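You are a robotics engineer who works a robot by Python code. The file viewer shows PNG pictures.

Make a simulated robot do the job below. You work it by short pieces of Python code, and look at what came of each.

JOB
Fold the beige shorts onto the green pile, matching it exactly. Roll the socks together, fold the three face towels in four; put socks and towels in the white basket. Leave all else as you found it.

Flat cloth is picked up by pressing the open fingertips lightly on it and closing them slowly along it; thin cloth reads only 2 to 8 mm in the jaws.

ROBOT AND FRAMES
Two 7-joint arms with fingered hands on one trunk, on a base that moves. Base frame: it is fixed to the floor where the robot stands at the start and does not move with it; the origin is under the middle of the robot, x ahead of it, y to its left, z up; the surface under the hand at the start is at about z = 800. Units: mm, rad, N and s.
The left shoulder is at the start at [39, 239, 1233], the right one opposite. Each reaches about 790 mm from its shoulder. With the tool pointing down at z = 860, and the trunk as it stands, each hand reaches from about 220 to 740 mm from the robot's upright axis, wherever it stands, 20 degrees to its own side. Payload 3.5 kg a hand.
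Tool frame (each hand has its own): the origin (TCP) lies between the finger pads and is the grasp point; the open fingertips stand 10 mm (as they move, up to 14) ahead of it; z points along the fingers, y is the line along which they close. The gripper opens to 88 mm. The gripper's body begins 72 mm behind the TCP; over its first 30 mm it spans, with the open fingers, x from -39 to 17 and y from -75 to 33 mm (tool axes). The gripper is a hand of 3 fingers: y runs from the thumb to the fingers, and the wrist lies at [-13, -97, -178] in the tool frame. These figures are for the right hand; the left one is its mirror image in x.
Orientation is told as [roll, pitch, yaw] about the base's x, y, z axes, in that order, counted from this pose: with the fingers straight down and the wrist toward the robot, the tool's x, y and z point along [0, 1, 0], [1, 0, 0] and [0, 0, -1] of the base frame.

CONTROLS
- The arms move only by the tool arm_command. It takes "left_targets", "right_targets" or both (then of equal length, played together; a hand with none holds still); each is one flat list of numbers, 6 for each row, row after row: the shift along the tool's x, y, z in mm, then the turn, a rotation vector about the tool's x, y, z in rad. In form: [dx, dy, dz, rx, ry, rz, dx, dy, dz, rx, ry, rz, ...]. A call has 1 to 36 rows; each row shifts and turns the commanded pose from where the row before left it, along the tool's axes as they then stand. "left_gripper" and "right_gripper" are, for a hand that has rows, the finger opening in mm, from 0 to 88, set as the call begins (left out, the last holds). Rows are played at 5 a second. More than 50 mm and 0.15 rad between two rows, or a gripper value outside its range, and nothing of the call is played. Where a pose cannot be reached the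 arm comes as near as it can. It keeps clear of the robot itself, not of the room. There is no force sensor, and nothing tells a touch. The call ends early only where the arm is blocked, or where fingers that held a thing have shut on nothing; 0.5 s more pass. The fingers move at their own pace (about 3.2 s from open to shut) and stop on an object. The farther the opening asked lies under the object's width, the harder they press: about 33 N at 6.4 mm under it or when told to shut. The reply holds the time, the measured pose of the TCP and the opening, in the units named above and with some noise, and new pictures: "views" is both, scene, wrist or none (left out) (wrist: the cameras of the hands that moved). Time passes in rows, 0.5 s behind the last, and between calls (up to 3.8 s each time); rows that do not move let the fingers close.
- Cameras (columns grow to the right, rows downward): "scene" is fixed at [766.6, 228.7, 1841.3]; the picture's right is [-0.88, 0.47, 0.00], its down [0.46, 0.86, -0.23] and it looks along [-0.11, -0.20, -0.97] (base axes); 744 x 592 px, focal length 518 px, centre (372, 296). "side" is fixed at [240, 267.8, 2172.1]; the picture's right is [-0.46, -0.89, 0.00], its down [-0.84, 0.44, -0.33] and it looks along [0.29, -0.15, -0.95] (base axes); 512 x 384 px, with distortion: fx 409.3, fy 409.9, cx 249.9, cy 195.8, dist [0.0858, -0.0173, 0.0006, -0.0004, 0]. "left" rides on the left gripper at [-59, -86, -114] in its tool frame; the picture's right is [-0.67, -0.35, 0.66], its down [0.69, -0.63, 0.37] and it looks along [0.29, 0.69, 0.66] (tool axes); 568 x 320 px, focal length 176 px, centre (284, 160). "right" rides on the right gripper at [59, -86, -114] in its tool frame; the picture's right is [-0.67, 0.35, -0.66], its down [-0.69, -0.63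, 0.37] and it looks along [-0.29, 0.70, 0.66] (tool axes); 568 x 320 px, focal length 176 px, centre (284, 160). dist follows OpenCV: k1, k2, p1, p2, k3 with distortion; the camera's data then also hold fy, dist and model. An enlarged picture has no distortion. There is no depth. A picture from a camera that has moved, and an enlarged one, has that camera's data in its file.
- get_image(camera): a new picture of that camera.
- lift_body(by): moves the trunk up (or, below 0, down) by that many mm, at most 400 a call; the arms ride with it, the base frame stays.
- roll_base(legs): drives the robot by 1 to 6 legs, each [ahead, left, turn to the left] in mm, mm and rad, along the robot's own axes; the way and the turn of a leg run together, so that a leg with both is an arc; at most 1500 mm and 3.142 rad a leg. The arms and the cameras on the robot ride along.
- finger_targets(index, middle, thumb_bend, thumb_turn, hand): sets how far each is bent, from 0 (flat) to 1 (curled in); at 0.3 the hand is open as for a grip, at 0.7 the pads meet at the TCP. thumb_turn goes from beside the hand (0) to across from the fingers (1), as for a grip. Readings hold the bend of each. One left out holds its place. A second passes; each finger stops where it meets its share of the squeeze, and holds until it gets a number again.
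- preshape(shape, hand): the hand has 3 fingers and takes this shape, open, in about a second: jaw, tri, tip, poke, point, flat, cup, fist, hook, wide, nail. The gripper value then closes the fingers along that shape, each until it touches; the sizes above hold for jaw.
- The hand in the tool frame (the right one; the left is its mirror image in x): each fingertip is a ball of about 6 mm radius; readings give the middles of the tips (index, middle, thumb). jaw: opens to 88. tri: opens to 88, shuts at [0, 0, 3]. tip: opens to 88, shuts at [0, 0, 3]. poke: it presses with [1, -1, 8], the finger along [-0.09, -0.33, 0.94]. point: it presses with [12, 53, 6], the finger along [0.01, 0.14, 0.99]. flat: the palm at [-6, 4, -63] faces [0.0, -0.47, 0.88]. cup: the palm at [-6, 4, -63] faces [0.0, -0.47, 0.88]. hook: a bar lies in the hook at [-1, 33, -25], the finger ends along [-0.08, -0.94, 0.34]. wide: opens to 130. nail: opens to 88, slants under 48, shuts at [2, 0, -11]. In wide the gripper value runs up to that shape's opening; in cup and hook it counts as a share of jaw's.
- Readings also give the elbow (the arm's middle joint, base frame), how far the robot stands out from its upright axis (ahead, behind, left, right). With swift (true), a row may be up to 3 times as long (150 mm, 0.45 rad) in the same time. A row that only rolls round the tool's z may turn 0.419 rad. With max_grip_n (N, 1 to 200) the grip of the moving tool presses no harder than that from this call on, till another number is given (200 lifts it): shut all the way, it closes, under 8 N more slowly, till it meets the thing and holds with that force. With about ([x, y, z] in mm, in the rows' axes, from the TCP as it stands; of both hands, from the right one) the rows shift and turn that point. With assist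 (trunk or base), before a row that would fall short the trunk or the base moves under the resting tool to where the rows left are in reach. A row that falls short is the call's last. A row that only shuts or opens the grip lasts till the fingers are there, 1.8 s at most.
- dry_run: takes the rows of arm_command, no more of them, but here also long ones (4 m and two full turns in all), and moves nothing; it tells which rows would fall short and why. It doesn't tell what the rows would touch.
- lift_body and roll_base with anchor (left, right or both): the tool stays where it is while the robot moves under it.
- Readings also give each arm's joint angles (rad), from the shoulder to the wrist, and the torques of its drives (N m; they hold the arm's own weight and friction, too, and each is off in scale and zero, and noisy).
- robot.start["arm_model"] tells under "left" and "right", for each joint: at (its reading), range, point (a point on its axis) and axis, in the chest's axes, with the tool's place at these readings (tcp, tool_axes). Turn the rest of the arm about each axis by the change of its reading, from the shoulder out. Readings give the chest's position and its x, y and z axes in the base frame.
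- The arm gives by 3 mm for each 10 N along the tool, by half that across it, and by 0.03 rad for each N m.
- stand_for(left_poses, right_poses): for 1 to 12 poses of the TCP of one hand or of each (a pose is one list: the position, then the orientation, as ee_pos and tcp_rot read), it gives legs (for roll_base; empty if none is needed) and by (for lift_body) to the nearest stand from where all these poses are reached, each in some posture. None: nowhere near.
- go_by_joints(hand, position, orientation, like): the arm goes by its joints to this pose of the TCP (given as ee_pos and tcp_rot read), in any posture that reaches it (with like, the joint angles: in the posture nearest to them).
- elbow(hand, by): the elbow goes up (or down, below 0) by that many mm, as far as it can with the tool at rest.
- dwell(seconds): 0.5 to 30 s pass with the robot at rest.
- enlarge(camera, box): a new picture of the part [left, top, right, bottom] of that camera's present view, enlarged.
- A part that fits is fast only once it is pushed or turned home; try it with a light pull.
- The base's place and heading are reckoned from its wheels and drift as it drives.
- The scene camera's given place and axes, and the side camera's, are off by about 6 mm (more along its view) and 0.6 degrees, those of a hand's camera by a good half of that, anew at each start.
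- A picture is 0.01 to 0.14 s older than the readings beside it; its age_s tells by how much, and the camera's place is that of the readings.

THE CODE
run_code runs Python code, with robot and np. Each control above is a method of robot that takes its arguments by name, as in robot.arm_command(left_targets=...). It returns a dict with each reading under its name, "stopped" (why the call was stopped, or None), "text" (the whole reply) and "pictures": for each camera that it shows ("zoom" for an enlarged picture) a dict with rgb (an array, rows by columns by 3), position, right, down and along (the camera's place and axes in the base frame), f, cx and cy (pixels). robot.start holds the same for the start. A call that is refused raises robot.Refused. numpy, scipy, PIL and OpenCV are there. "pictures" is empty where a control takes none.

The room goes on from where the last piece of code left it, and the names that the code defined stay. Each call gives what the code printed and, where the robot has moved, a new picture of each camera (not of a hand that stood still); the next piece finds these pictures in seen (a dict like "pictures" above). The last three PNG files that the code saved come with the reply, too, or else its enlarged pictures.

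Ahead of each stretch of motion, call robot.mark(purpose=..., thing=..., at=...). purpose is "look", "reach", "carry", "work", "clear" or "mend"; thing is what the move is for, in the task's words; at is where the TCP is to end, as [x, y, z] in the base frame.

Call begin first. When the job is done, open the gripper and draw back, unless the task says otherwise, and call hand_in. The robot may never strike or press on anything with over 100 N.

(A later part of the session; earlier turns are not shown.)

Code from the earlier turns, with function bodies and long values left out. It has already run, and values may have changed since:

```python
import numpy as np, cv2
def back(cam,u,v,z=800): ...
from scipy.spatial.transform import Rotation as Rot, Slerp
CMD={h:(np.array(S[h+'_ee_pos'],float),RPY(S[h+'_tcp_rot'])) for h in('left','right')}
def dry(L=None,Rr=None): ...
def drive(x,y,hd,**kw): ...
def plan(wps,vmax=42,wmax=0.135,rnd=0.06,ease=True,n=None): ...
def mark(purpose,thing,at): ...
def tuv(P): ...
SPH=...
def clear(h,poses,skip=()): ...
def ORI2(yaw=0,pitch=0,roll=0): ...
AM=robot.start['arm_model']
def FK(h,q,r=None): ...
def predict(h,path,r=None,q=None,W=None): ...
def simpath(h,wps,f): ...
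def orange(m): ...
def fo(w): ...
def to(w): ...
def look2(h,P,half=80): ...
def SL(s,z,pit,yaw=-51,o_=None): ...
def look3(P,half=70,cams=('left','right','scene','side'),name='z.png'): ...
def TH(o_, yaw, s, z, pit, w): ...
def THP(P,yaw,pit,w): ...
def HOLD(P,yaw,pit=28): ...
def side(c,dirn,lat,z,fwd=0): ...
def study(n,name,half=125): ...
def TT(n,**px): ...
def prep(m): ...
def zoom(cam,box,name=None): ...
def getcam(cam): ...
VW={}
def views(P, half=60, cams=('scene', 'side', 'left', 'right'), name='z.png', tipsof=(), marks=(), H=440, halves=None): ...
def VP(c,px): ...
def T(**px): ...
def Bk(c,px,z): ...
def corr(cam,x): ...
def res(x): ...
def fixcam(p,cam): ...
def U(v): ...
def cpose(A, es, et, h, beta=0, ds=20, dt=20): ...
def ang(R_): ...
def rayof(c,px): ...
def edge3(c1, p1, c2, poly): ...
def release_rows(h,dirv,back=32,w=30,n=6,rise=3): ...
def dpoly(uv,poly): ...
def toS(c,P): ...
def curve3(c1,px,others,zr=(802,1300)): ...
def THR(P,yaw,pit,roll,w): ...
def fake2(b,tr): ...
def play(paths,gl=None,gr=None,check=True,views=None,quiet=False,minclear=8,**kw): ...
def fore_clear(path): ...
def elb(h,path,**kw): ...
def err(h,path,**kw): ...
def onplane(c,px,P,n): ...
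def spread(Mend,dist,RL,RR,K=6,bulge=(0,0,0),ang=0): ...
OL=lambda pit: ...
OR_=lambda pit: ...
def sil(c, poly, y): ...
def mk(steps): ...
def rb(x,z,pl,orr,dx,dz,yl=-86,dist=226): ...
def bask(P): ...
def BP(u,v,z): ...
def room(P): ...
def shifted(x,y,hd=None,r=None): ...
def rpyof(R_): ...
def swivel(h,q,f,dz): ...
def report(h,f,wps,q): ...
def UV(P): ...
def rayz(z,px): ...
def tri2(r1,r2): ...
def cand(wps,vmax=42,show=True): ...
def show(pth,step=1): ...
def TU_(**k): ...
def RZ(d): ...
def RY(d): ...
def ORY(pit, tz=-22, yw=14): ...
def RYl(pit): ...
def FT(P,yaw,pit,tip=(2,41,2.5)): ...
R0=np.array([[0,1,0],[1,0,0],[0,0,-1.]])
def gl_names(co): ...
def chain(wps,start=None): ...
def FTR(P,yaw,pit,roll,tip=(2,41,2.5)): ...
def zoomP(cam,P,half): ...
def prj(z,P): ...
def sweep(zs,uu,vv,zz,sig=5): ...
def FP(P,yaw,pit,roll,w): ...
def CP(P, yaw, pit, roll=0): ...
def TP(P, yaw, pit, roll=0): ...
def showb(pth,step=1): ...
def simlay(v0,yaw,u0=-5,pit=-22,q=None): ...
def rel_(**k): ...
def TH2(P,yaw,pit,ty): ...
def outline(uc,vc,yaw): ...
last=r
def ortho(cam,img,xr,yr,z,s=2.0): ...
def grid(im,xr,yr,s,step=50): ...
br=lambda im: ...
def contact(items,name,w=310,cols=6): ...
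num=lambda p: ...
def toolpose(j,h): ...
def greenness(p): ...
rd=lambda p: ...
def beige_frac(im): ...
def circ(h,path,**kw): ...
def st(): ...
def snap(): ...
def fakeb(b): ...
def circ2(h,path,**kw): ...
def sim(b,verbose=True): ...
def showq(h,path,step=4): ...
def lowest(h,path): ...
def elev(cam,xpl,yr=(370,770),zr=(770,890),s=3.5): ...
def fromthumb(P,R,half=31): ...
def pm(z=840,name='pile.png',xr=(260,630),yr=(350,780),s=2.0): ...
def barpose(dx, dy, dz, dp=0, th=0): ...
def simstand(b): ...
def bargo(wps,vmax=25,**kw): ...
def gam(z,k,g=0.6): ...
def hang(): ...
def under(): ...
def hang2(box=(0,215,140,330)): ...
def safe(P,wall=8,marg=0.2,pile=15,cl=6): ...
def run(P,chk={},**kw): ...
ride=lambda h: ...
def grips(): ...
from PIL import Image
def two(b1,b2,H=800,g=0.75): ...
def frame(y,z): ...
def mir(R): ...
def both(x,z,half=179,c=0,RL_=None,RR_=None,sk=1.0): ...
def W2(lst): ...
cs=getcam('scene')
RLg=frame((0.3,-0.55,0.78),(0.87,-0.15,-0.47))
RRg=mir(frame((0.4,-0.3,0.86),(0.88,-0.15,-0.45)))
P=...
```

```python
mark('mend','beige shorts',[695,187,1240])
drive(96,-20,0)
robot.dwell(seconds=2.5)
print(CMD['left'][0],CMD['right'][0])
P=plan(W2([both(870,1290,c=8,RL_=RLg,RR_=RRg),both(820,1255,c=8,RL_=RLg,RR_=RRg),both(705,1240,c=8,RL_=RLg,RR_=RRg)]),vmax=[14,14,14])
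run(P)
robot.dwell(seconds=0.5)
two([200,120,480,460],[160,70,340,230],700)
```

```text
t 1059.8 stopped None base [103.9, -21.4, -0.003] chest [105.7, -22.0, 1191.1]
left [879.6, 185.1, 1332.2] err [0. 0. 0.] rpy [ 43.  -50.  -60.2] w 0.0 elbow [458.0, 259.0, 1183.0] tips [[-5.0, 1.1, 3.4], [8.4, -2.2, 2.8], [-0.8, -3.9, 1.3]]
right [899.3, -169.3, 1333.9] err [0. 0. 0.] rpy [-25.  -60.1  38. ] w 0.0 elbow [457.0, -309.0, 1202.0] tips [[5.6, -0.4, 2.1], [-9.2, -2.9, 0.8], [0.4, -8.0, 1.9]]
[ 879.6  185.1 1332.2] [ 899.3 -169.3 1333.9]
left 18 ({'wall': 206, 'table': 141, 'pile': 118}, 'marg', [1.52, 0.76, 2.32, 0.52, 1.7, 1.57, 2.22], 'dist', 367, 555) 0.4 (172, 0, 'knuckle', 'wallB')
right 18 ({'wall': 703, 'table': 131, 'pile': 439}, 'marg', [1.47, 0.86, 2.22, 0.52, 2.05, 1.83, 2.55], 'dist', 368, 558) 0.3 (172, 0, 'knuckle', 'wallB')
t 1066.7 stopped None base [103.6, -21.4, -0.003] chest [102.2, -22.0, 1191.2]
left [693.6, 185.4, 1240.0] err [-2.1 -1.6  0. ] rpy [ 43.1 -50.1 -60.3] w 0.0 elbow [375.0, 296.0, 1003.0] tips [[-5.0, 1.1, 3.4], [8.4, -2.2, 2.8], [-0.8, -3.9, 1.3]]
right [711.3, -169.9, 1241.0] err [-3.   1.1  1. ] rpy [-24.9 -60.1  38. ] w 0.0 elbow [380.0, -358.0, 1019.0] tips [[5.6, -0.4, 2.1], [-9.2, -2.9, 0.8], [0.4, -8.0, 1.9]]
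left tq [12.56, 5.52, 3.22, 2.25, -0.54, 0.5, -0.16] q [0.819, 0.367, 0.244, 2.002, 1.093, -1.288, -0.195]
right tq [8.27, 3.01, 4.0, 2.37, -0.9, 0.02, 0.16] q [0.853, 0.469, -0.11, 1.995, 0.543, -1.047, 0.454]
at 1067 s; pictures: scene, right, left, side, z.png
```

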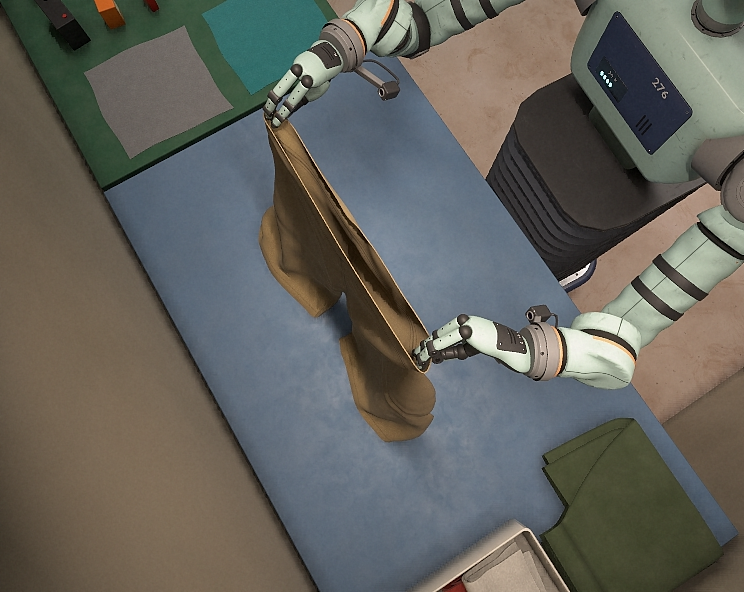

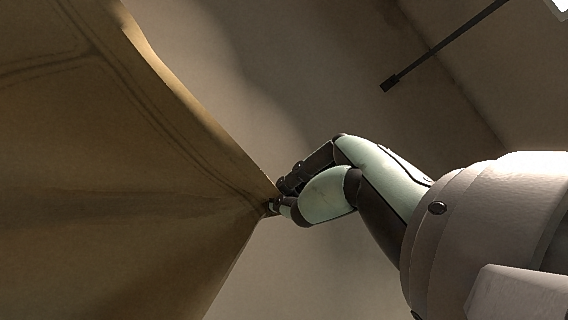

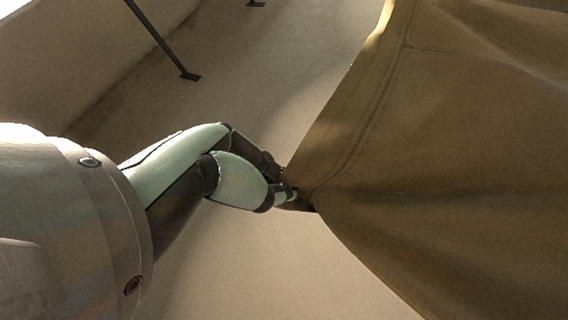

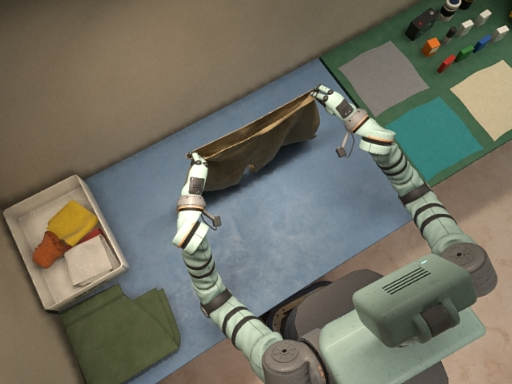

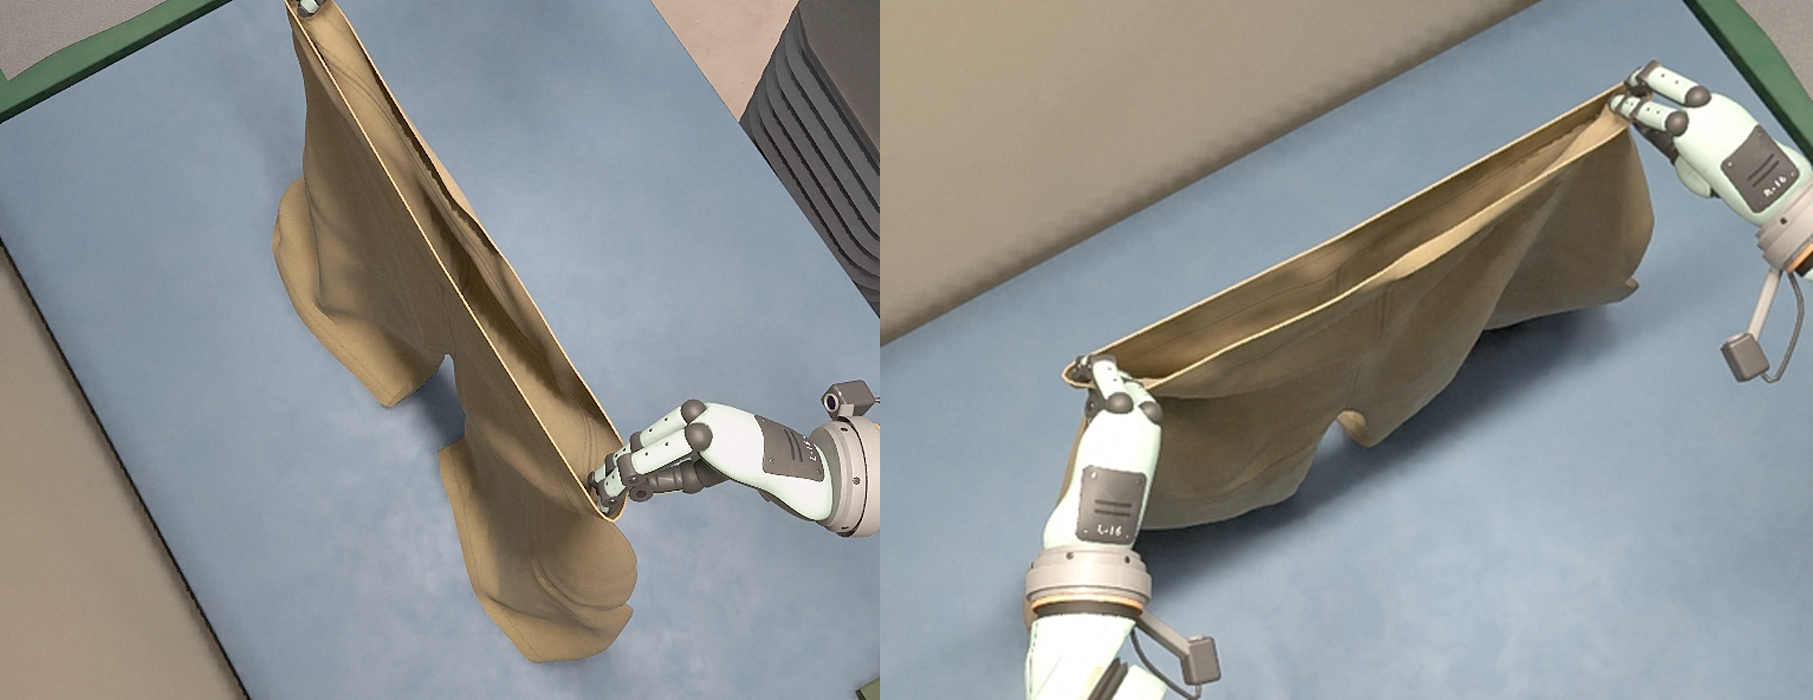

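```python
cs=getcam('scene')
for n,px in dict(Rin=(388,407),Rmid=(300,315),Rout=(273,235),Lin=(441,450),Lmid=(470,590),Lout=(535,662)).items(): print(n,Bk('scene',px,803))
mark('mend','beige shorts',[277,187,812])
drive(-15,-20,0,anchor='both')
P=plan(W2([both(690,1195,c=8,RL_=RLg,RR_=RRg),both(560,1070,c=8,RL_=RLg,RR_=RRg)]),vmax=[14,18])
run(P)
two([240,100,560,460],[160,100,360,280],700)
```

```text
Rin [781.7  -6.8 803. ]
Rmid [ 817.5 -133.1  803. ]
Rout [ 804.9 -223.2  803. ]
Lin [755.3  56.1 803. ]
Lmid [792.7 188.3 803. ]
Lout [769.8 275.5 803. ]
t 1070.4 stopped None base [-19.5, -24.5, -0.003] chest [-15.9, -21.1, 1191.3]
left [694.0, 185.1, 1240.3] err [0. 0. 0.] rpy [ 43.1 -50.1 -60.2] w 0.0 elbow [301.0, 274.0, 1059.0] tips [[-5.0, 1.1, 3.4], [8.4, -2.2, 2.8], [-0.8, -3.9, 1.3]]
right [711.2, -170.4, 1241.2] err [0. 0. 0.] rpy [-24.4 -60.4  37.4] w 0.0 elbow [304.0, -338.0, 1076.0] tips [[5.6, -0.4, 2.1], [-9.2, -2.9, 0.8], [0.4, -8.0, 1.9]]
left 16 ({'wall': 196, 'table': 112, 'pile': 96}, 'marg', [1.53, 0.6, 2.34, 0.49, 1.74, 1.87, 2.29], 'dist', 361, 480) 0.4 (210, 15, 'cam', 'table')
right 16 ({'wall': 698, 'table': 126, 'pile': 414}, 'marg', [1.56, 0.74, 2.37, 0.53, 2.35, 2.23, 2.72], 'dist', 370, 482) 0.3 (212, 15, 'cam', 'table')
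t 1074.2 stopped None base [-19.3, -24.5, -0.003] chest [-16.5, -21.1, 1191.1]
left [551.6, 186.5, 1069.2] err [ 0.9 -0.5 -0.8] rpy [ 43.1 -50.1 -60.1] w 0.0 elbow [136.0, 289.0, 916.0] tips [[-5.0, 1.1, 3.4], [8.4, -2.2, 2.8], [-0.8, -3.9, 1.3]]
right [570.1, -169.4, 1069.6] err [ 0.8  1.6 -0.4] rpy [-24.4 -60.4  37.3] w 0.0 elbow [151.0, -343.0, 925.0] tips [[5.6, -0.4, 2.1], [-9.2, -2.9, 0.8], [0.4, -8.0, 1.9]]
left tq [8.38, 3.86, 3.34, 4.28, -0.27, 0.71, -0.18] q [0.367, 0.253, 0.147, 2.025, 1.098, -0.843, -0.667]
right tq [6.09, 2.35, 3.75, 4.44, -0.42, 0.19, 0.11] q [0.415, 0.33, -0.18, 1.99, 0.22, -0.555, 0.255]
at 1074 s; pictures: scene, right, left, side, z.png
```

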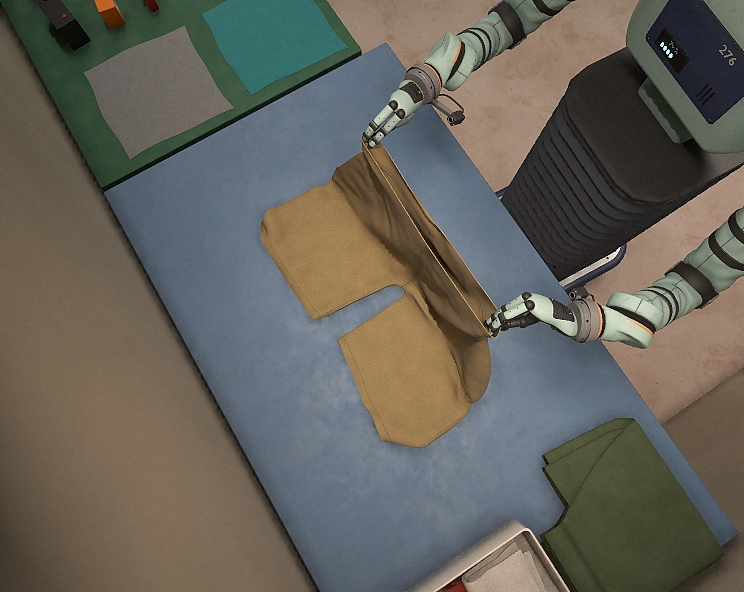

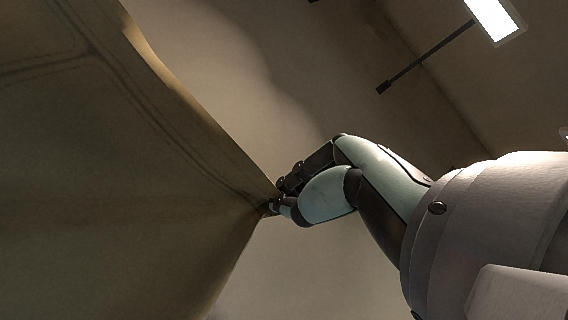

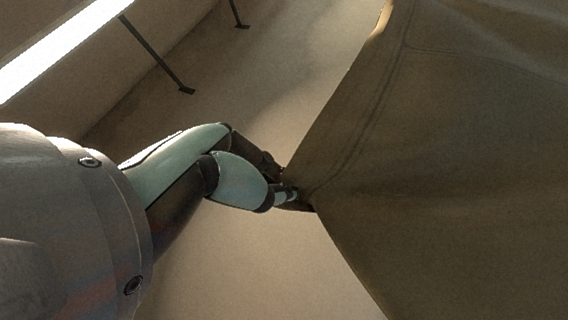

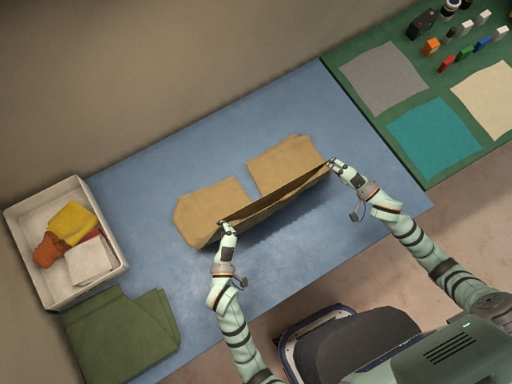

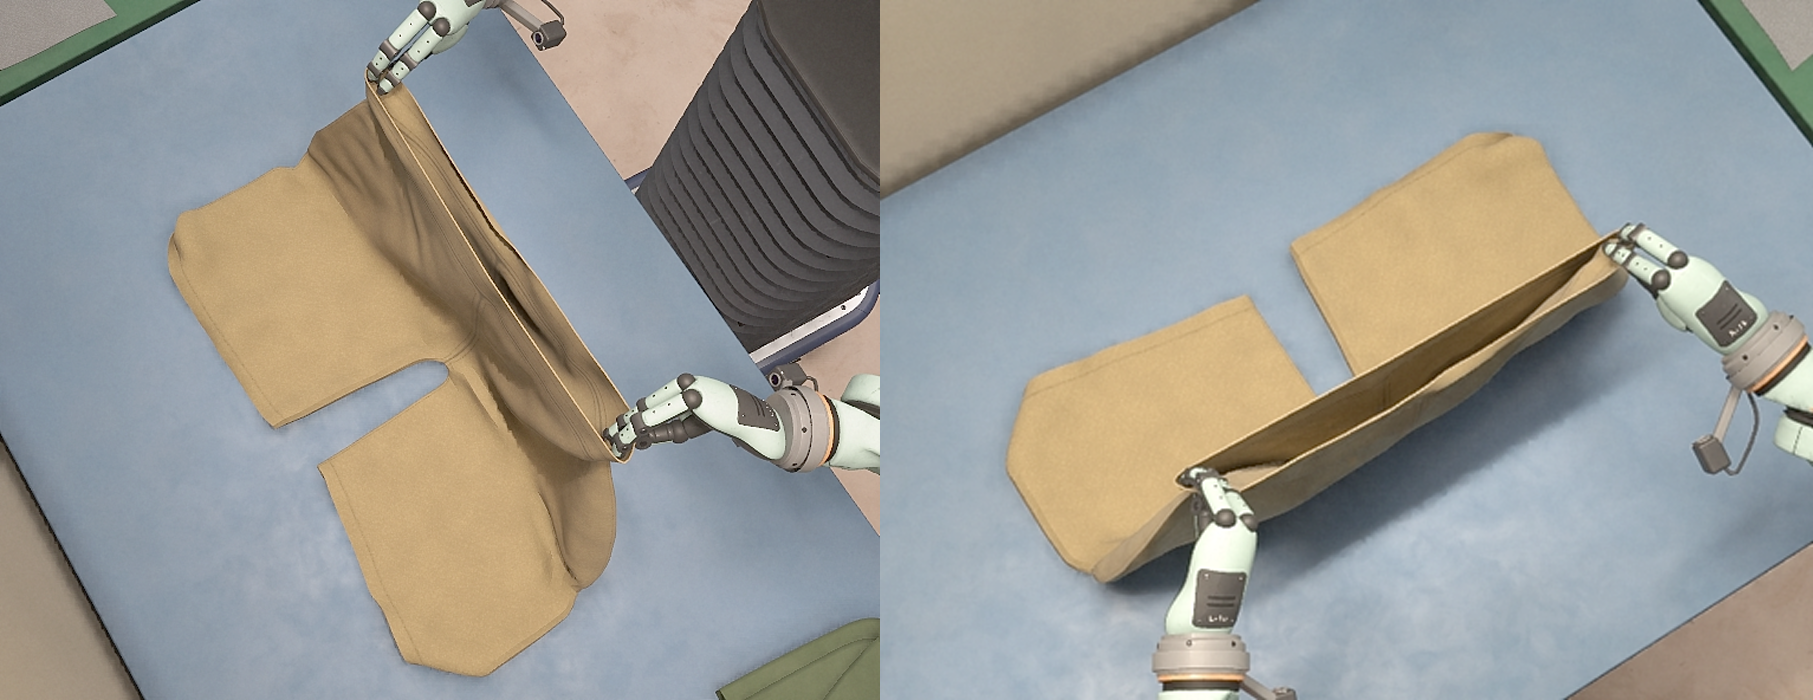

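```python
P=plan(W2([both(440,960,c=10,RL_=RLg,RR_=RRg),both(340,880,c=12,RL_=RLg,RR_=RRg),both(283,818,c=12,RL_=RLg,RR_=RRg)]),vmax=[20,18,14])
for h in P: print(h,circ2(h,P[h]),err(h,P[h]),clear(h,P[h]),elb(h,P[h]))
print(dry(L=P['left'],Rr=P['right']))
print(SPH)
```

```text
left ({'wall': 176, 'table': 130, 'pile': 119}, 'marg', [0.52, 0.41, 2.42, 0.32, 0.48, 1.91, 0.72], 'dist', 320, 375) 0.2 (47, 18, 'thumb', 'table') ('elbow end', [-163.0, 211.0, 944.0], 'q', [-0.63, 0.01, 0.07, 1.96, 2.38, -0.95, -2.28], 'min clear', [('table', (109, 12, 'w')), ('pile', (135, 10, 'w'))])
right ({'wall': 677, 'table': 141, 'pile': 410}, 'marg', [0.59, 0.59, 2.21, 0.37, 2.56, 2.27, 2.75], 'dist', 332, 388) 0.4 (47, 17, 'thumb', 'table') ('elbow end', [-151.0, -296.0, 940.0], 'q', [-0.57, 0.18, -0.35, 1.9, -0.31, 0.59, -0.22], 'min clear', [('table', (109, 11, 'w')), ('table2', (244, 0, 'fore0'))])
every row is in reach
left fingertips at the last pose, as now bent (base frame): [[276.0, 186.0, 814.0], [280.0, 199.0, 817.0], [275.0, 192.0, 813.0]]
right fingertips at the last pose, as now bent (base frame): [[294.0, -161.0, 815.0], [296.0, -175.0, 816.0], [293.0, -167.0, 810.0]]
{'cam': ((59, -86, -114), 22), 'wrist': ((-13, -97, -178), 55), 'ring': ((-11, -58, -128), 45), 'palm': ((-11, -20, -85), 30), 'knuckle': ((-10, 25, -60), 15), 'thumb': ((0, -45, -45), 14), 'thumbbase': ((-8, -55, -80), 20)}
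at 1075 s; pictures: scene, side
```

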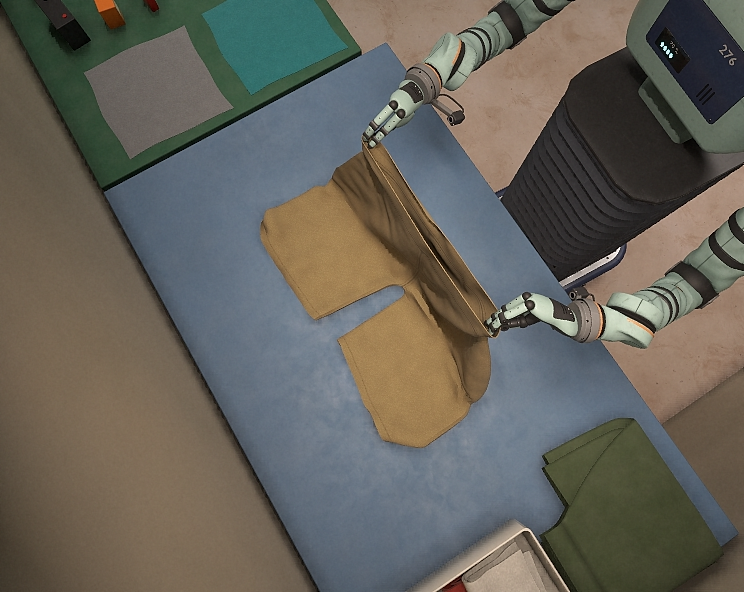

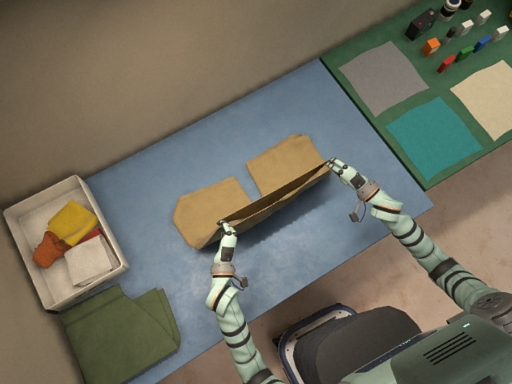

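```python
P=plan(W2([both(445,935,c=10,RL_=RLg,RR_=RRg),both(345,858,c=12,RL_=RLg,RR_=RRg),both(283,818,c=12,RL_=RLg,RR_=RRg)]),vmax=[20,16,12])
mark('mend','beige shorts',P['left'][-1][0])
run(P)
pm(z=803,xr=(220,840),yr=(-330,370),s=1.3)
```

```text
left 25 ({'wall': 183, 'table': 130, 'pile': 119}, 'marg', [0.52, 0.4, 2.42, 0.4, 0.49, 1.9, 0.73], 'dist', 339, 375) 0.4 (32, 18, 'thumb', 'table')
right 25 ({'wall': 685, 'table': 141, 'pile': 410}, 'marg', [0.59, 0.59, 2.21, 0.45, 2.56, 2.27, 2.75], 'dist', 350, 388) 0.4 (31, 17, 'thumb', 'table')
t 1080.7 stopped None base [-19.3, -24.5, -0.003] chest [-20.1, -21.2, 1191.1]
left [272.5, 190.3, 817.7] err [-1.2 -0.7 -0.3] rpy [ 43.2 -50.1 -60.2] w 0.0 elbow [-166.0, 225.0, 947.0] tips [[-5.0, 1.1, 3.4], [8.4, -2.2, 2.8], [-0.8, -3.9, 1.3]]
right [291.6, -165.4, 818.2] err [-0.7  1.6  0.2] rpy [-24.6 -60.5  37.6] w 0.0 elbow [-151.0, -297.0, 939.0] tips [[5.6, -0.4, 2.1], [-9.2, -2.9, 0.8], [0.4, -8.0, 1.9]]
left tq [-3.26, 1.44, 2.63, 4.12, 0.37, 0.48, -0.15] q [-0.637, 0.061, 0.026, 1.962, 2.428, -0.894, -2.347]
right tq [-1.74, 0.74, 1.23, 5.3, 0.45, 0.41, 0.16] q [-0.565, 0.187, -0.358, 1.908, -0.297, 0.59, -0.234]
at 1082 s; pictures: scene, right, left, side, pile.png
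```

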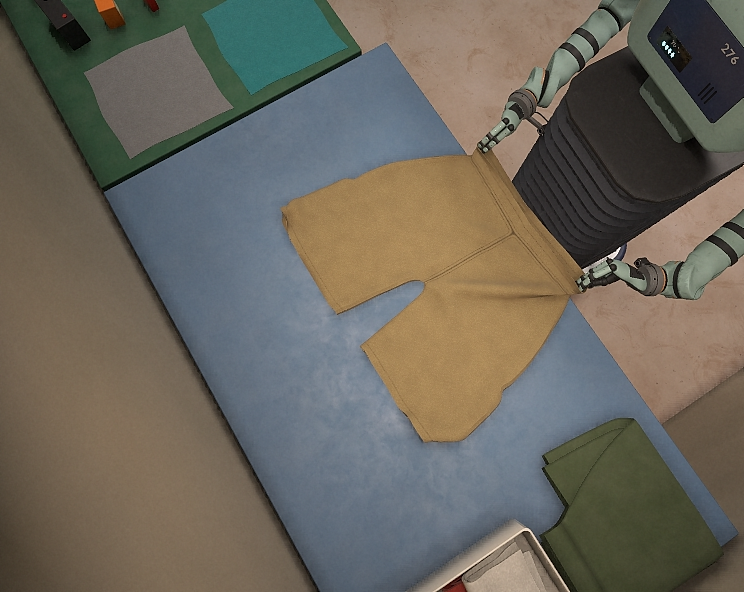

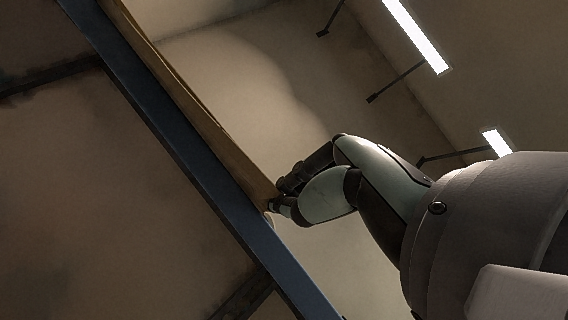

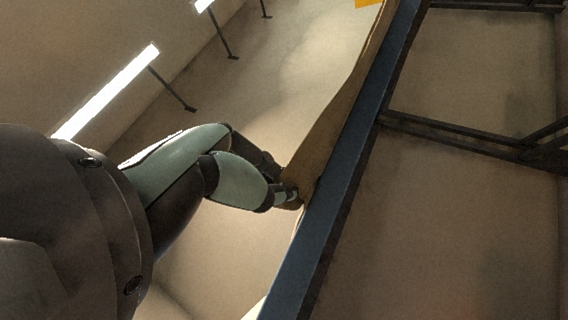

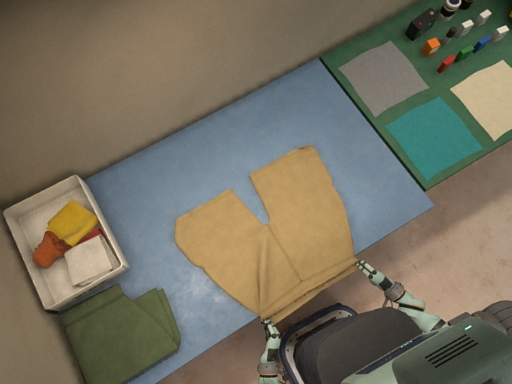

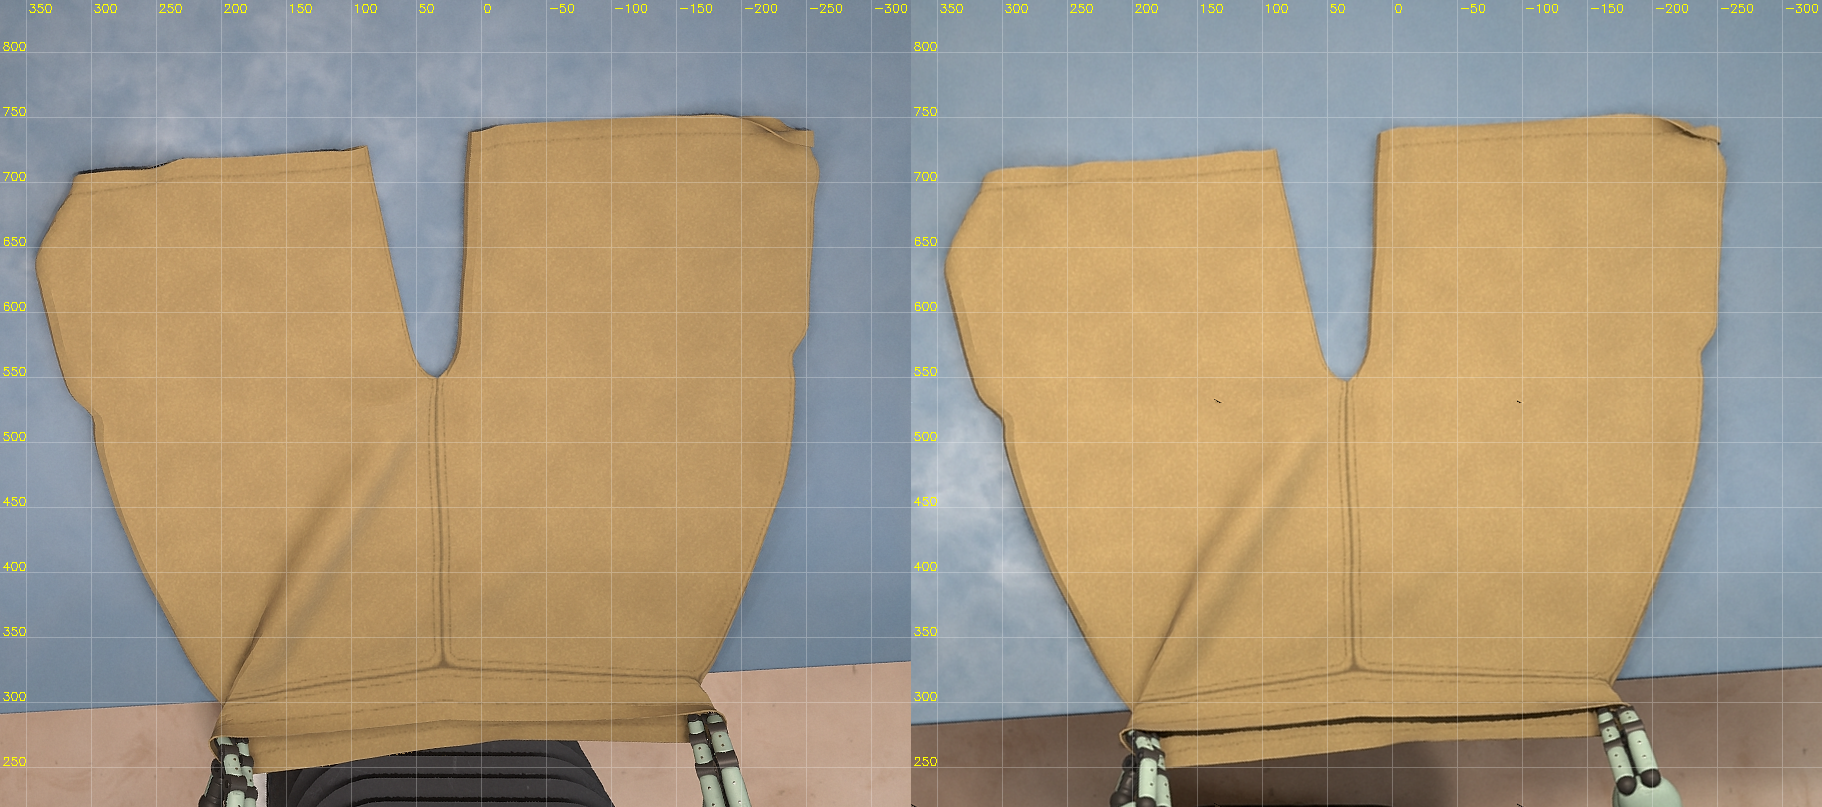

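```python
def ikq(h,pose,r,n=12,seed=0,elbow_low=True):
    rg=np.array(AM[h]['range']); best=None; rs=np.random.RandomState(seed)
    seeds=[[0.6,0.5,0,1.6,1.2,-1.5,0.5],[0.3,0.5,0,1.6,0.3,-1.0,0.5],[0.8,0.6,0,1.2,2,-1.8,0.5]]
    for q0 in seeds:
        o=predict(h,[pose]*6,r=r,q=q0); q,J=o[-1]
        e=np.linalg.norm(FK(h,q,r)[0]-pose[0]); m=np.minimum(q-rg[:,0],rg[:,1]-q).min()
        sc=m-e
        if best is None or sc>best[0]: best=(sc,round(e,1),round(m,2),q.round(2).tolist(),round(np.linalg.norm(J[5]-J[1])),J[3].round().tolist(),J[5].round().tolist())
    return best[1:]
RH0=ORI2(75,0,-20); RH1=ORI2(80,45,-15); LW0=ORI2(-70,60,0); LW1=ORI2(-70,-40,0)
print(RH0[:,2],RH1[:,2],LW0[:,2],LW1[:,2])
for b in [(-20,60,35),(-20,100,30),(0,120,35),(0,120,20),(-20,160,35)]:
    r=fakeb(b); print(b,'R',ikq('right',(np.array([625,325,806.]),RH0),r)); print('     L',ikq('left',(np.array([272,190,800.]),LW0),r))
for b in [(-20,-200,35),(-20,-250,20),(-20,-300,20),(-20,-300,35),(-20,-250,0)]:
    r=fakeb(b); print(b,'R',ikq('right',(np.array([660,-245,820.]),RH1),r)); print('     L',ikq('left',(np.array([290,-145,815.]),LW1),r))
print(robot.stand_for(left_poses=[[272,190,800]+list(Rot.from_matrix(LW0@R0.T).as_euler('xyz'))],right_poses=[[625,325,806]+list(Rot.from_matrix(RH0@R0.T).as_euler('xyz'))])['text'])
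```

```text
[ 0.33036609 -0.08852133 -0.93969262] [ 0.37349091  0.62769275 -0.6830127 ] [ 0.29619813 -0.81379768 -0.5       ] [-0.21984631  0.60402277 -0.76604444]
(-20, 60, 35) R (np.float64(0.0), np.float64(0.66), [0.96, 0.26, -0.41, 0.76, 0.75, -0.91, -0.22], 567, [373.0, 24.0, 1022.0], [553.0, 244.0, 977.0])
     L (np.float64(0.1), np.float64(0.81), [0.97, 0.44, -1.75, 1.18, 0.02, 1.23, 0.18], 520, [34.0, 475.0, 1010.0], [215.0, 385.0, 805.0])
(-20, 100, 30) R (np.float64(0.0), np.float64(0.64), [0.95, 0.24, -0.41, 0.81, 0.79, -0.93, -0.28], 563, [363.0, 32.0, 1016.0], [553.0, 244.0, 977.0])
     L (np.float64(0.0), np.float64(0.87), [0.89, 0.49, -1.7, 1.31, 0.09, 1.06, 0.15], 501, [48.0, 516.0, 999.0], [215.0, 385.0, 805.0])
(0, 120, 35) R (np.float64(0.0), np.float64(0.83), [0.74, 0.43, -0.45, 1.18, 0.8, -1.06, -0.06], 520, [392.0, 6.0, 986.0], [553.0, 244.0, 977.0])
     L (np.float64(0.0), np.float64(0.81), [0.93, 0.4, -1.76, 1.32, 0.11, 1.03, 0.14], 500, [51.0, 523.0, 997.0], [215.0, 385.0, 805.0])
(0, 120, 20) R (np.float64(0.0), np.float64(0.51), [1.07, 0.1, -0.58, 0.65, 0.87, -0.84, -0.35], 575, [358.0, 41.0, 1037.0], [553.0, 244.0, 977.0])
     L (np.float64(0.3), np.float64(0.97), [0.68, 0.66, -1.54, 1.54, 0.09, 0.89, 0.09], 462, [69.0, 557.0, 983.0], [215.0, 385.0, 805.0])
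(-20, 160, 35) R (np.float64(0.0), np.float64(0.93), [0.7, 0.52, -0.44, 1.22, 0.89, -1.04, -0.12], 514, [380.0, 14.0, 990.0], [553.0, 244.0, 977.0])
     L (np.float64(0.0), np.float64(0.68), [0.95, 0.28, -1.78, 1.24, 0.19, 0.99, 0.13], 511, [55.0, 533.0, 992.0], [215.0, 385.0, 805.0])
(-20, -200, 35) R (np.float64(0.1), np.float64(0.95), [0.53, 1.13, -1.06, 0.99, 0.3, 1.0, 0.24], 544, [390.0, -506.0, 1063.0], [593.0, -429.0, 875.0])
     L (np.float64(0.0), np.float64(0.16), [0.98, -0.24, -1.17, 1.24, 1.45, -2.14, 0.4], 511, [119.0, 31.0, 1004.0], [316.0, -178.0, 1013.0])
(-20, -250, 20) R (np.float64(0.1), np.float64(0.54), [0.99, 0.68, -1.52, 0.58, 0.35, 1.05, 0.32], 579, [373.0, -491.0, 1049.0], [593.0, -429.0, 875.0])
     L (np.float64(0.0), np.float64(0.54), [0.85, 0.14, -1.06, 1.62, 1.57, -2.31, 0.63], 447, [148.0, 52.0, 976.0], [316.0, -178.0, 1013.0])
(-20, -300, 20) R (np.float64(0.0), np.float64(0.46), [1.04, 0.56, -1.53, 0.49, 0.38, 0.99, 0.34], 583, [373.0, -503.0, 1044.0], [593.0, -429.0, 875.0])
     L (np.float64(0.0), np.float64(0.5), [0.77, 0.24, -0.97, 1.7, 1.58, -2.36, 0.56], 431, [126.0, 33.0, 968.0], [316.0, -178.0, 1013.0])
(-20, -300, 35) R (np.float64(0.2), np.float64(0.98), [0.66, 1.0, -1.1, 1.02, 0.4, 0.77, 0.23], 541, [405.0, -559.0, 1049.0], [593.0, -429.0, 875.0])
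     L (np.float64(0.0), np.float64(0.39), [0.9, -0.01, -1.05, 1.44, 1.48, -2.25, 0.31], 480, [90.0, -2.0, 985.0], [316.0, -178.0, 1014.0])
(-20, -250, 0) R (np.float64(150.0), np.float64(0.35), [1.22, 0.15, -1.73, 0.38, 0.19, 1.22, 0.53], 590, [282.0, -406.0, 1039.0], [522.0, -349.0, 892.0])
     L (np.float64(0.0), np.float64(0.52), [0.69, 0.47, -0.97, 1.94, 1.64, -2.34, 0.92], 379, [212.0, 86.0, 970.0], [316.0, -178.0, 1013.0])
legs: [[225.0, 150.0, 0.0]]
by: -100.0
at 1085 s; pictures: scene, side
```

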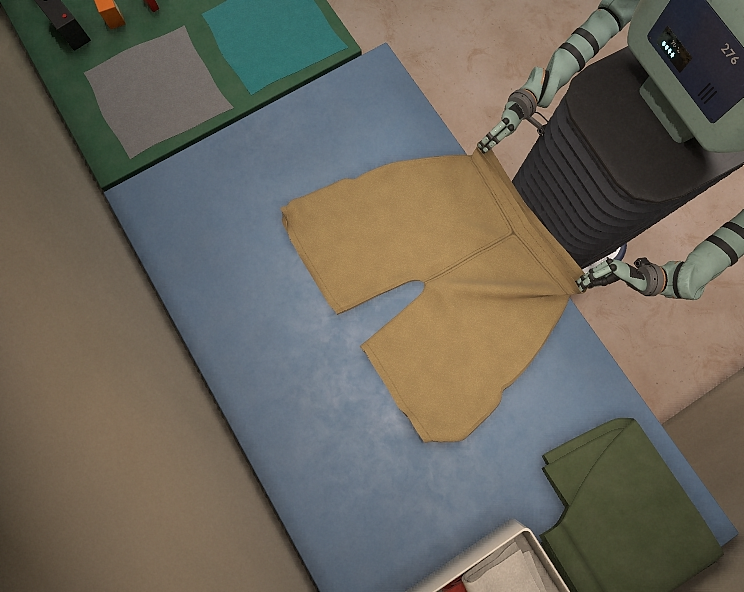

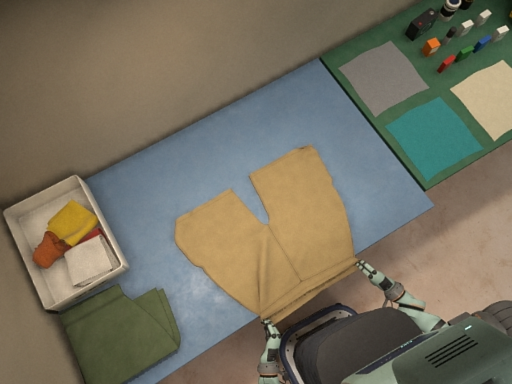

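```python
z1=fixcam(robot.get_image(camera='left')['pictures']['left'],'left'); z2=fixcam(robot.get_image(camera='right')['pictures']['right'],'right'); z3=zoom('side',[240,250,480,384])
a=gam(z1,1.6,0.45); b=gam(z2,1.6,0.45); c=gam(z3,1.5,0.6)
o=np.zeros((512+c.shape[0],1820,3),np.uint8); o[:512,:a.shape[1]]=a; o[:512,910:910+b.shape[1]]=b; o[512:,:c.shape[1]]=c
VW.clear(); VW['left']=(z1,1.6,0,0); VW['right']=(z2,1.6,910,0); VW['side']=(z3,1.5,0,512)
Image.fromarray(o).save('z.png'); print(last['stands out'])
```

```text
[320.0, 250.0, 360.0, 330.0]
at 1085 s; pictures: z.png
```

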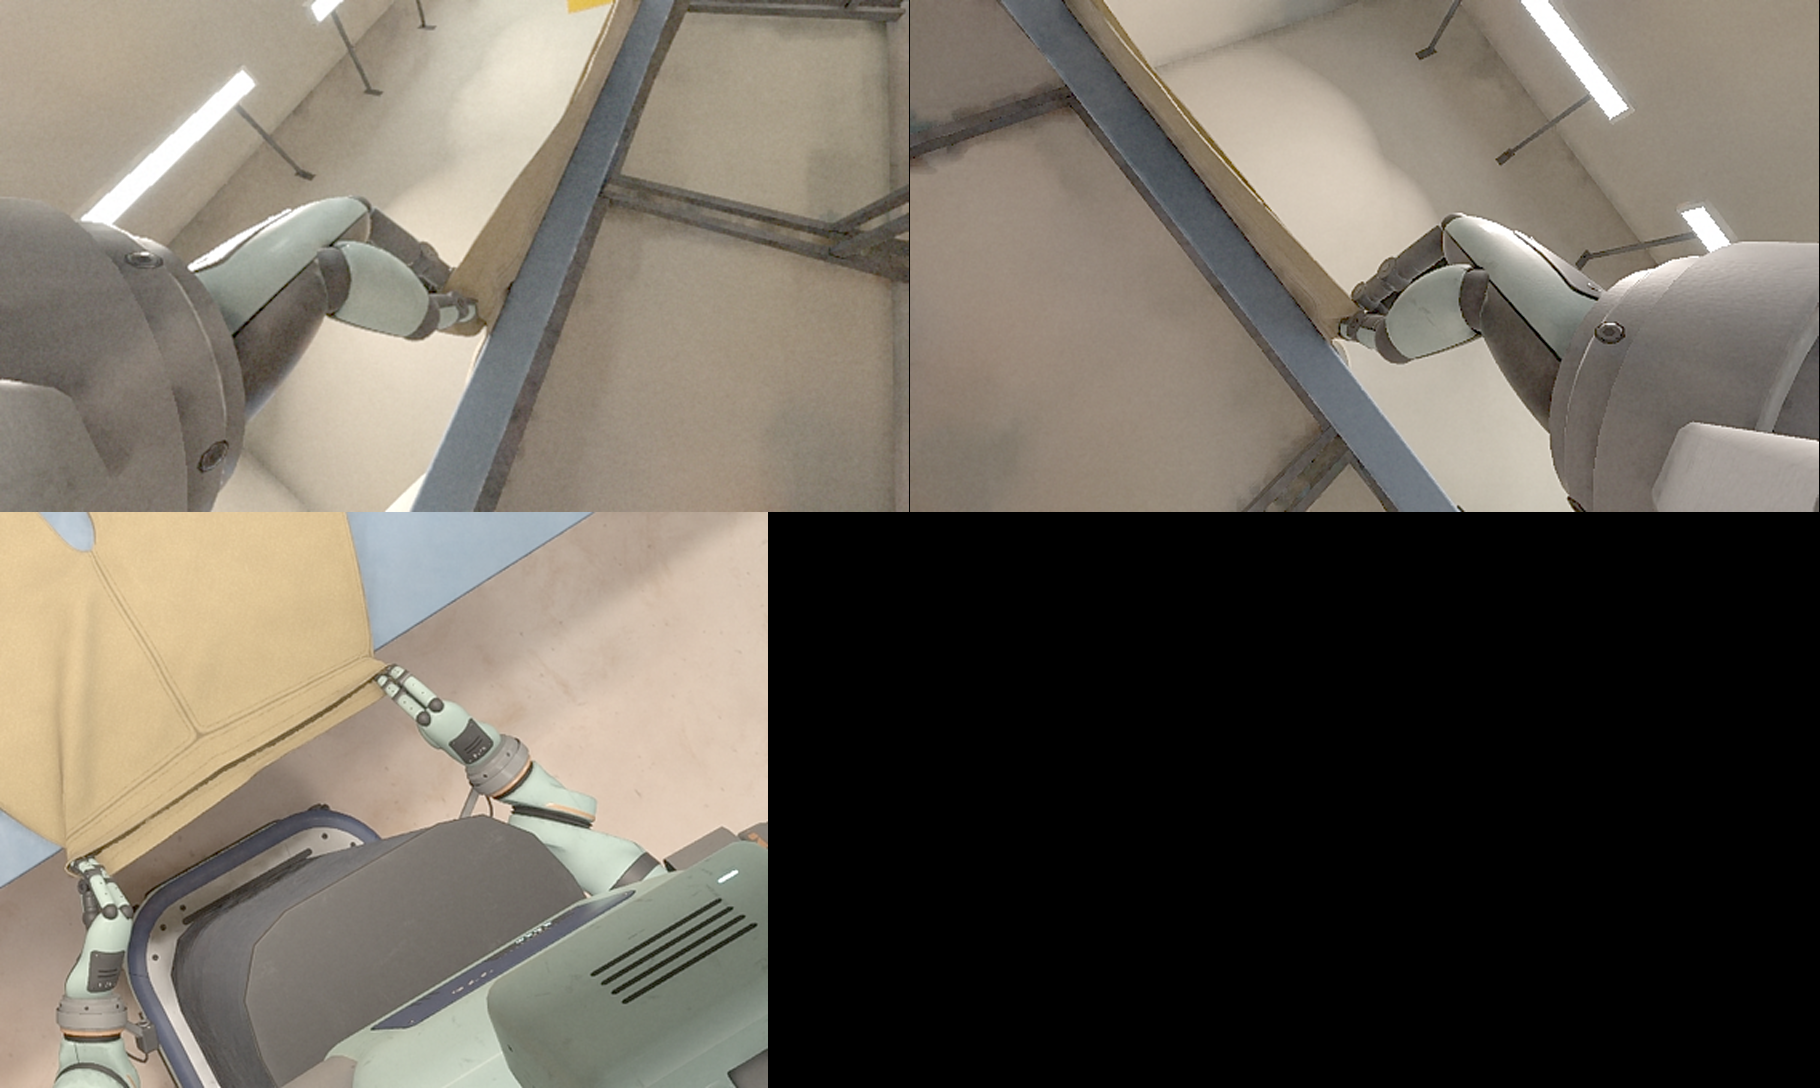

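```python
pl,Rl=CMD['left']; pr,Rr_=CMD['right']
mark('mend','beige shorts',[225,205,830])
P=plan({'left':[(pl+[0,0,-8],Rl),(pl+[-20,0,-5],Rl),(pl+[-52,6,12],Rl)],'right':[(pr+[0,0,-8],Rr_),(pr+[-20,0,-5],Rr_),(pr+[-52,-6,12],Rr_)]},vmax=[2.2,9,16])
run(P,gl=24,gr=24)
pm(z=803,xr=(220,840),yr=(-330,370),s=1.3)
```

```text
left 10 ({'wall': 184, 'table': 132, 'pile': 118}, 'marg', [0.36, 0.45, 2.53, 0.49, 0.35, 1.87, 0.64], 'dist', 360, 382) 0.4 (64, 3, 'thumb', 'table')
right 10 ({'wall': 688, 'table': 140, 'pile': 420}, 'marg', [0.43, 0.58, 2.19, 0.53, 2.54, 2.19, 2.73], 'dist', 369, 395) 0.4 (70, 0, 'thumb', 'table')
Traceback (most recent call last):
  File "code529", line 4, in <module>
    run(P,gl=24,gr=24)
    ~~~^^^^^^^^^^^^^^^
  File "code486", line 6, in run
    safe(P,**chk); r=play(P,minclear=-30,**kw)
                     ~~~~^^^^^^^^^^^^^^^^^^^^^
  File "code234", line 10, in play
    return _play0(paths,gl,gr,check,views,quiet,**kw)
  File "code16", line 30, in play
    if 'every row is in reach' not in t: raise RuntimeError(t)
                                         ^^^^^^^^^^^^^^^^^^^^^
RuntimeError: right hand would fall short: row 5, 6, 7, 8, 9, 10 (row 5: the arm would meet the robot's body; short by 4.0 mm and 0.0 rad; another posture of the arm reaches the last pose; with assist the robot looks for a place from which the rows are in reach)
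left fingertips at the last pose, as now bent (base frame): [[223.0, 191.0, 827.0], [227.0, 205.0, 830.0], [222.0, 197.0, 825.0]]
right fingertips at the last pose, as now bent (base frame): [[242.0, -167.0, 826.0], [244.0, -181.0, 828.0], [240.0, -174.0, 821.0]]
at 1085 s; pictures: scene, side
```

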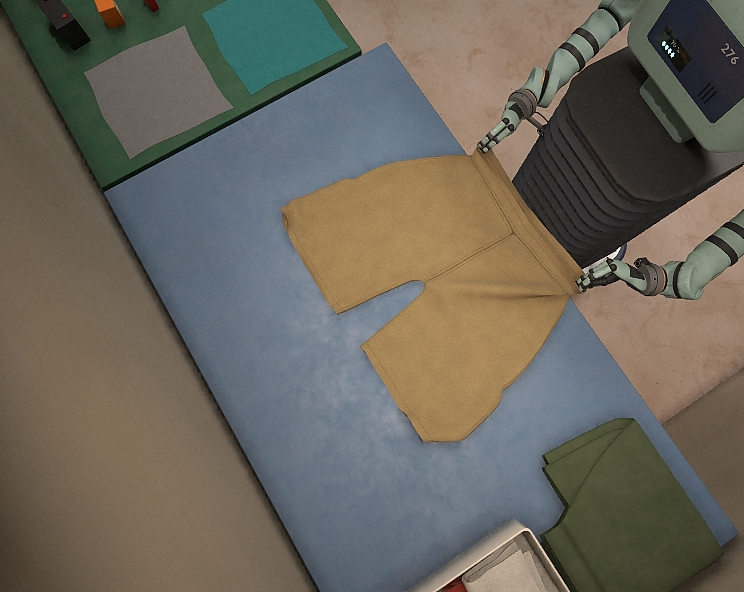

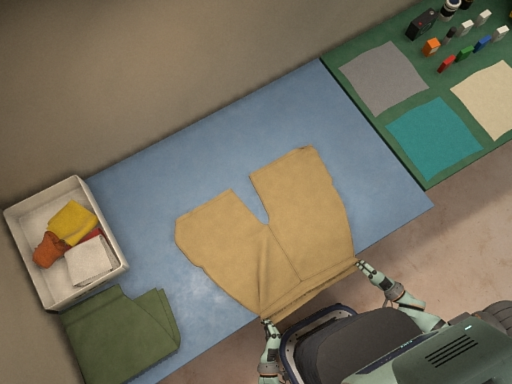

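```python
P=plan({'left':[(pl+[0,0,-7],Rl)],'right':[(pr+[0,0,-7],Rr_)]},vmax=1.8)
run(P,gl=24,gr=24)
drive(-90,-24,0)
pm(z=803,xr=(220,840),yr=(-330,370),s=1.3)
```

```text
left 6 ({'wall': 193, 'table': 132, 'pile': 118}, 'marg', [0.53, 0.46, 2.54, 0.56, 0.43, 1.96, 0.65], 'dist', 377, 383) 0.4 (64, 5, 'thumb', 'table')
right 6 ({'wall': 695, 'table': 140, 'pile': 420}, 'marg', [0.59, 0.58, 2.21, 0.61, 2.57, 2.26, 2.76], 'dist', 389, 395) 0.4 (70, 0, 'thumb', 'table')
t 1087.7 stopped None base [-19.3, -24.5, -0.003] chest [-20.2, -21.0, 1191.1]
left [274.1, 190.7, 810.1] err [ 0.4 -0.3 -0.9] rpy [ 43.1 -50.3 -60.3] w 24.8 elbow [-162.0, 224.0, 944.0] tips [[-4.7, 18.7, 2.7], [8.7, 18.0, 3.1], [-0.5, -19.2, 1.5]]
right [293.6, -164.9, 811.0] err [1.3 2.1 0. ] rpy [-24.4 -60.5  37.3] w 23.8 elbow [-148.0, -296.0, 937.0] tips [[4.8, 18.1, 4.6], [-8.3, 18.0, 3.3], [0.2, -19.1, 3.1]]
left tq [-3.03, 0.57, 0.6, 4.72, 0.22, 0.01, -0.08] q [-0.621, 0.052, 0.035, 1.927, 2.442, -0.915, -2.358]
right tq [-0.56, -0.48, 0.0, 4.9, 0.21, 0.49, 0.27] q [-0.552, 0.178, -0.354, 1.874, -0.298, 0.609, -0.241]
t 1089.3 stopped None base [-90.2, -21.5, 0.002] chest [-93.7, -21.2, 1191.1]
left [200.0, 191.4, 810.4] err [0. 0. 0.] rpy [ 42.9 -50.4 -59.9] w 24.8 elbow [-236.0, 223.0, 944.0] tips [[-4.7, 18.7, 2.7], [8.7, 18.0, 3.1], [-0.5, -19.2, 1.5]]
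right [220.8, -164.5, 810.5] err [0. 0. 0.] rpy [-24.4 -60.5  37.5] w 23.8 elbow [-219.0, -296.0, 936.0] tips [[4.8, 18.1, 4.6], [-8.3, 18.0, 3.3], [0.2, -19.1, 3.1]]
at 1089 s; pictures: scene, right, left, side, pile.png
```

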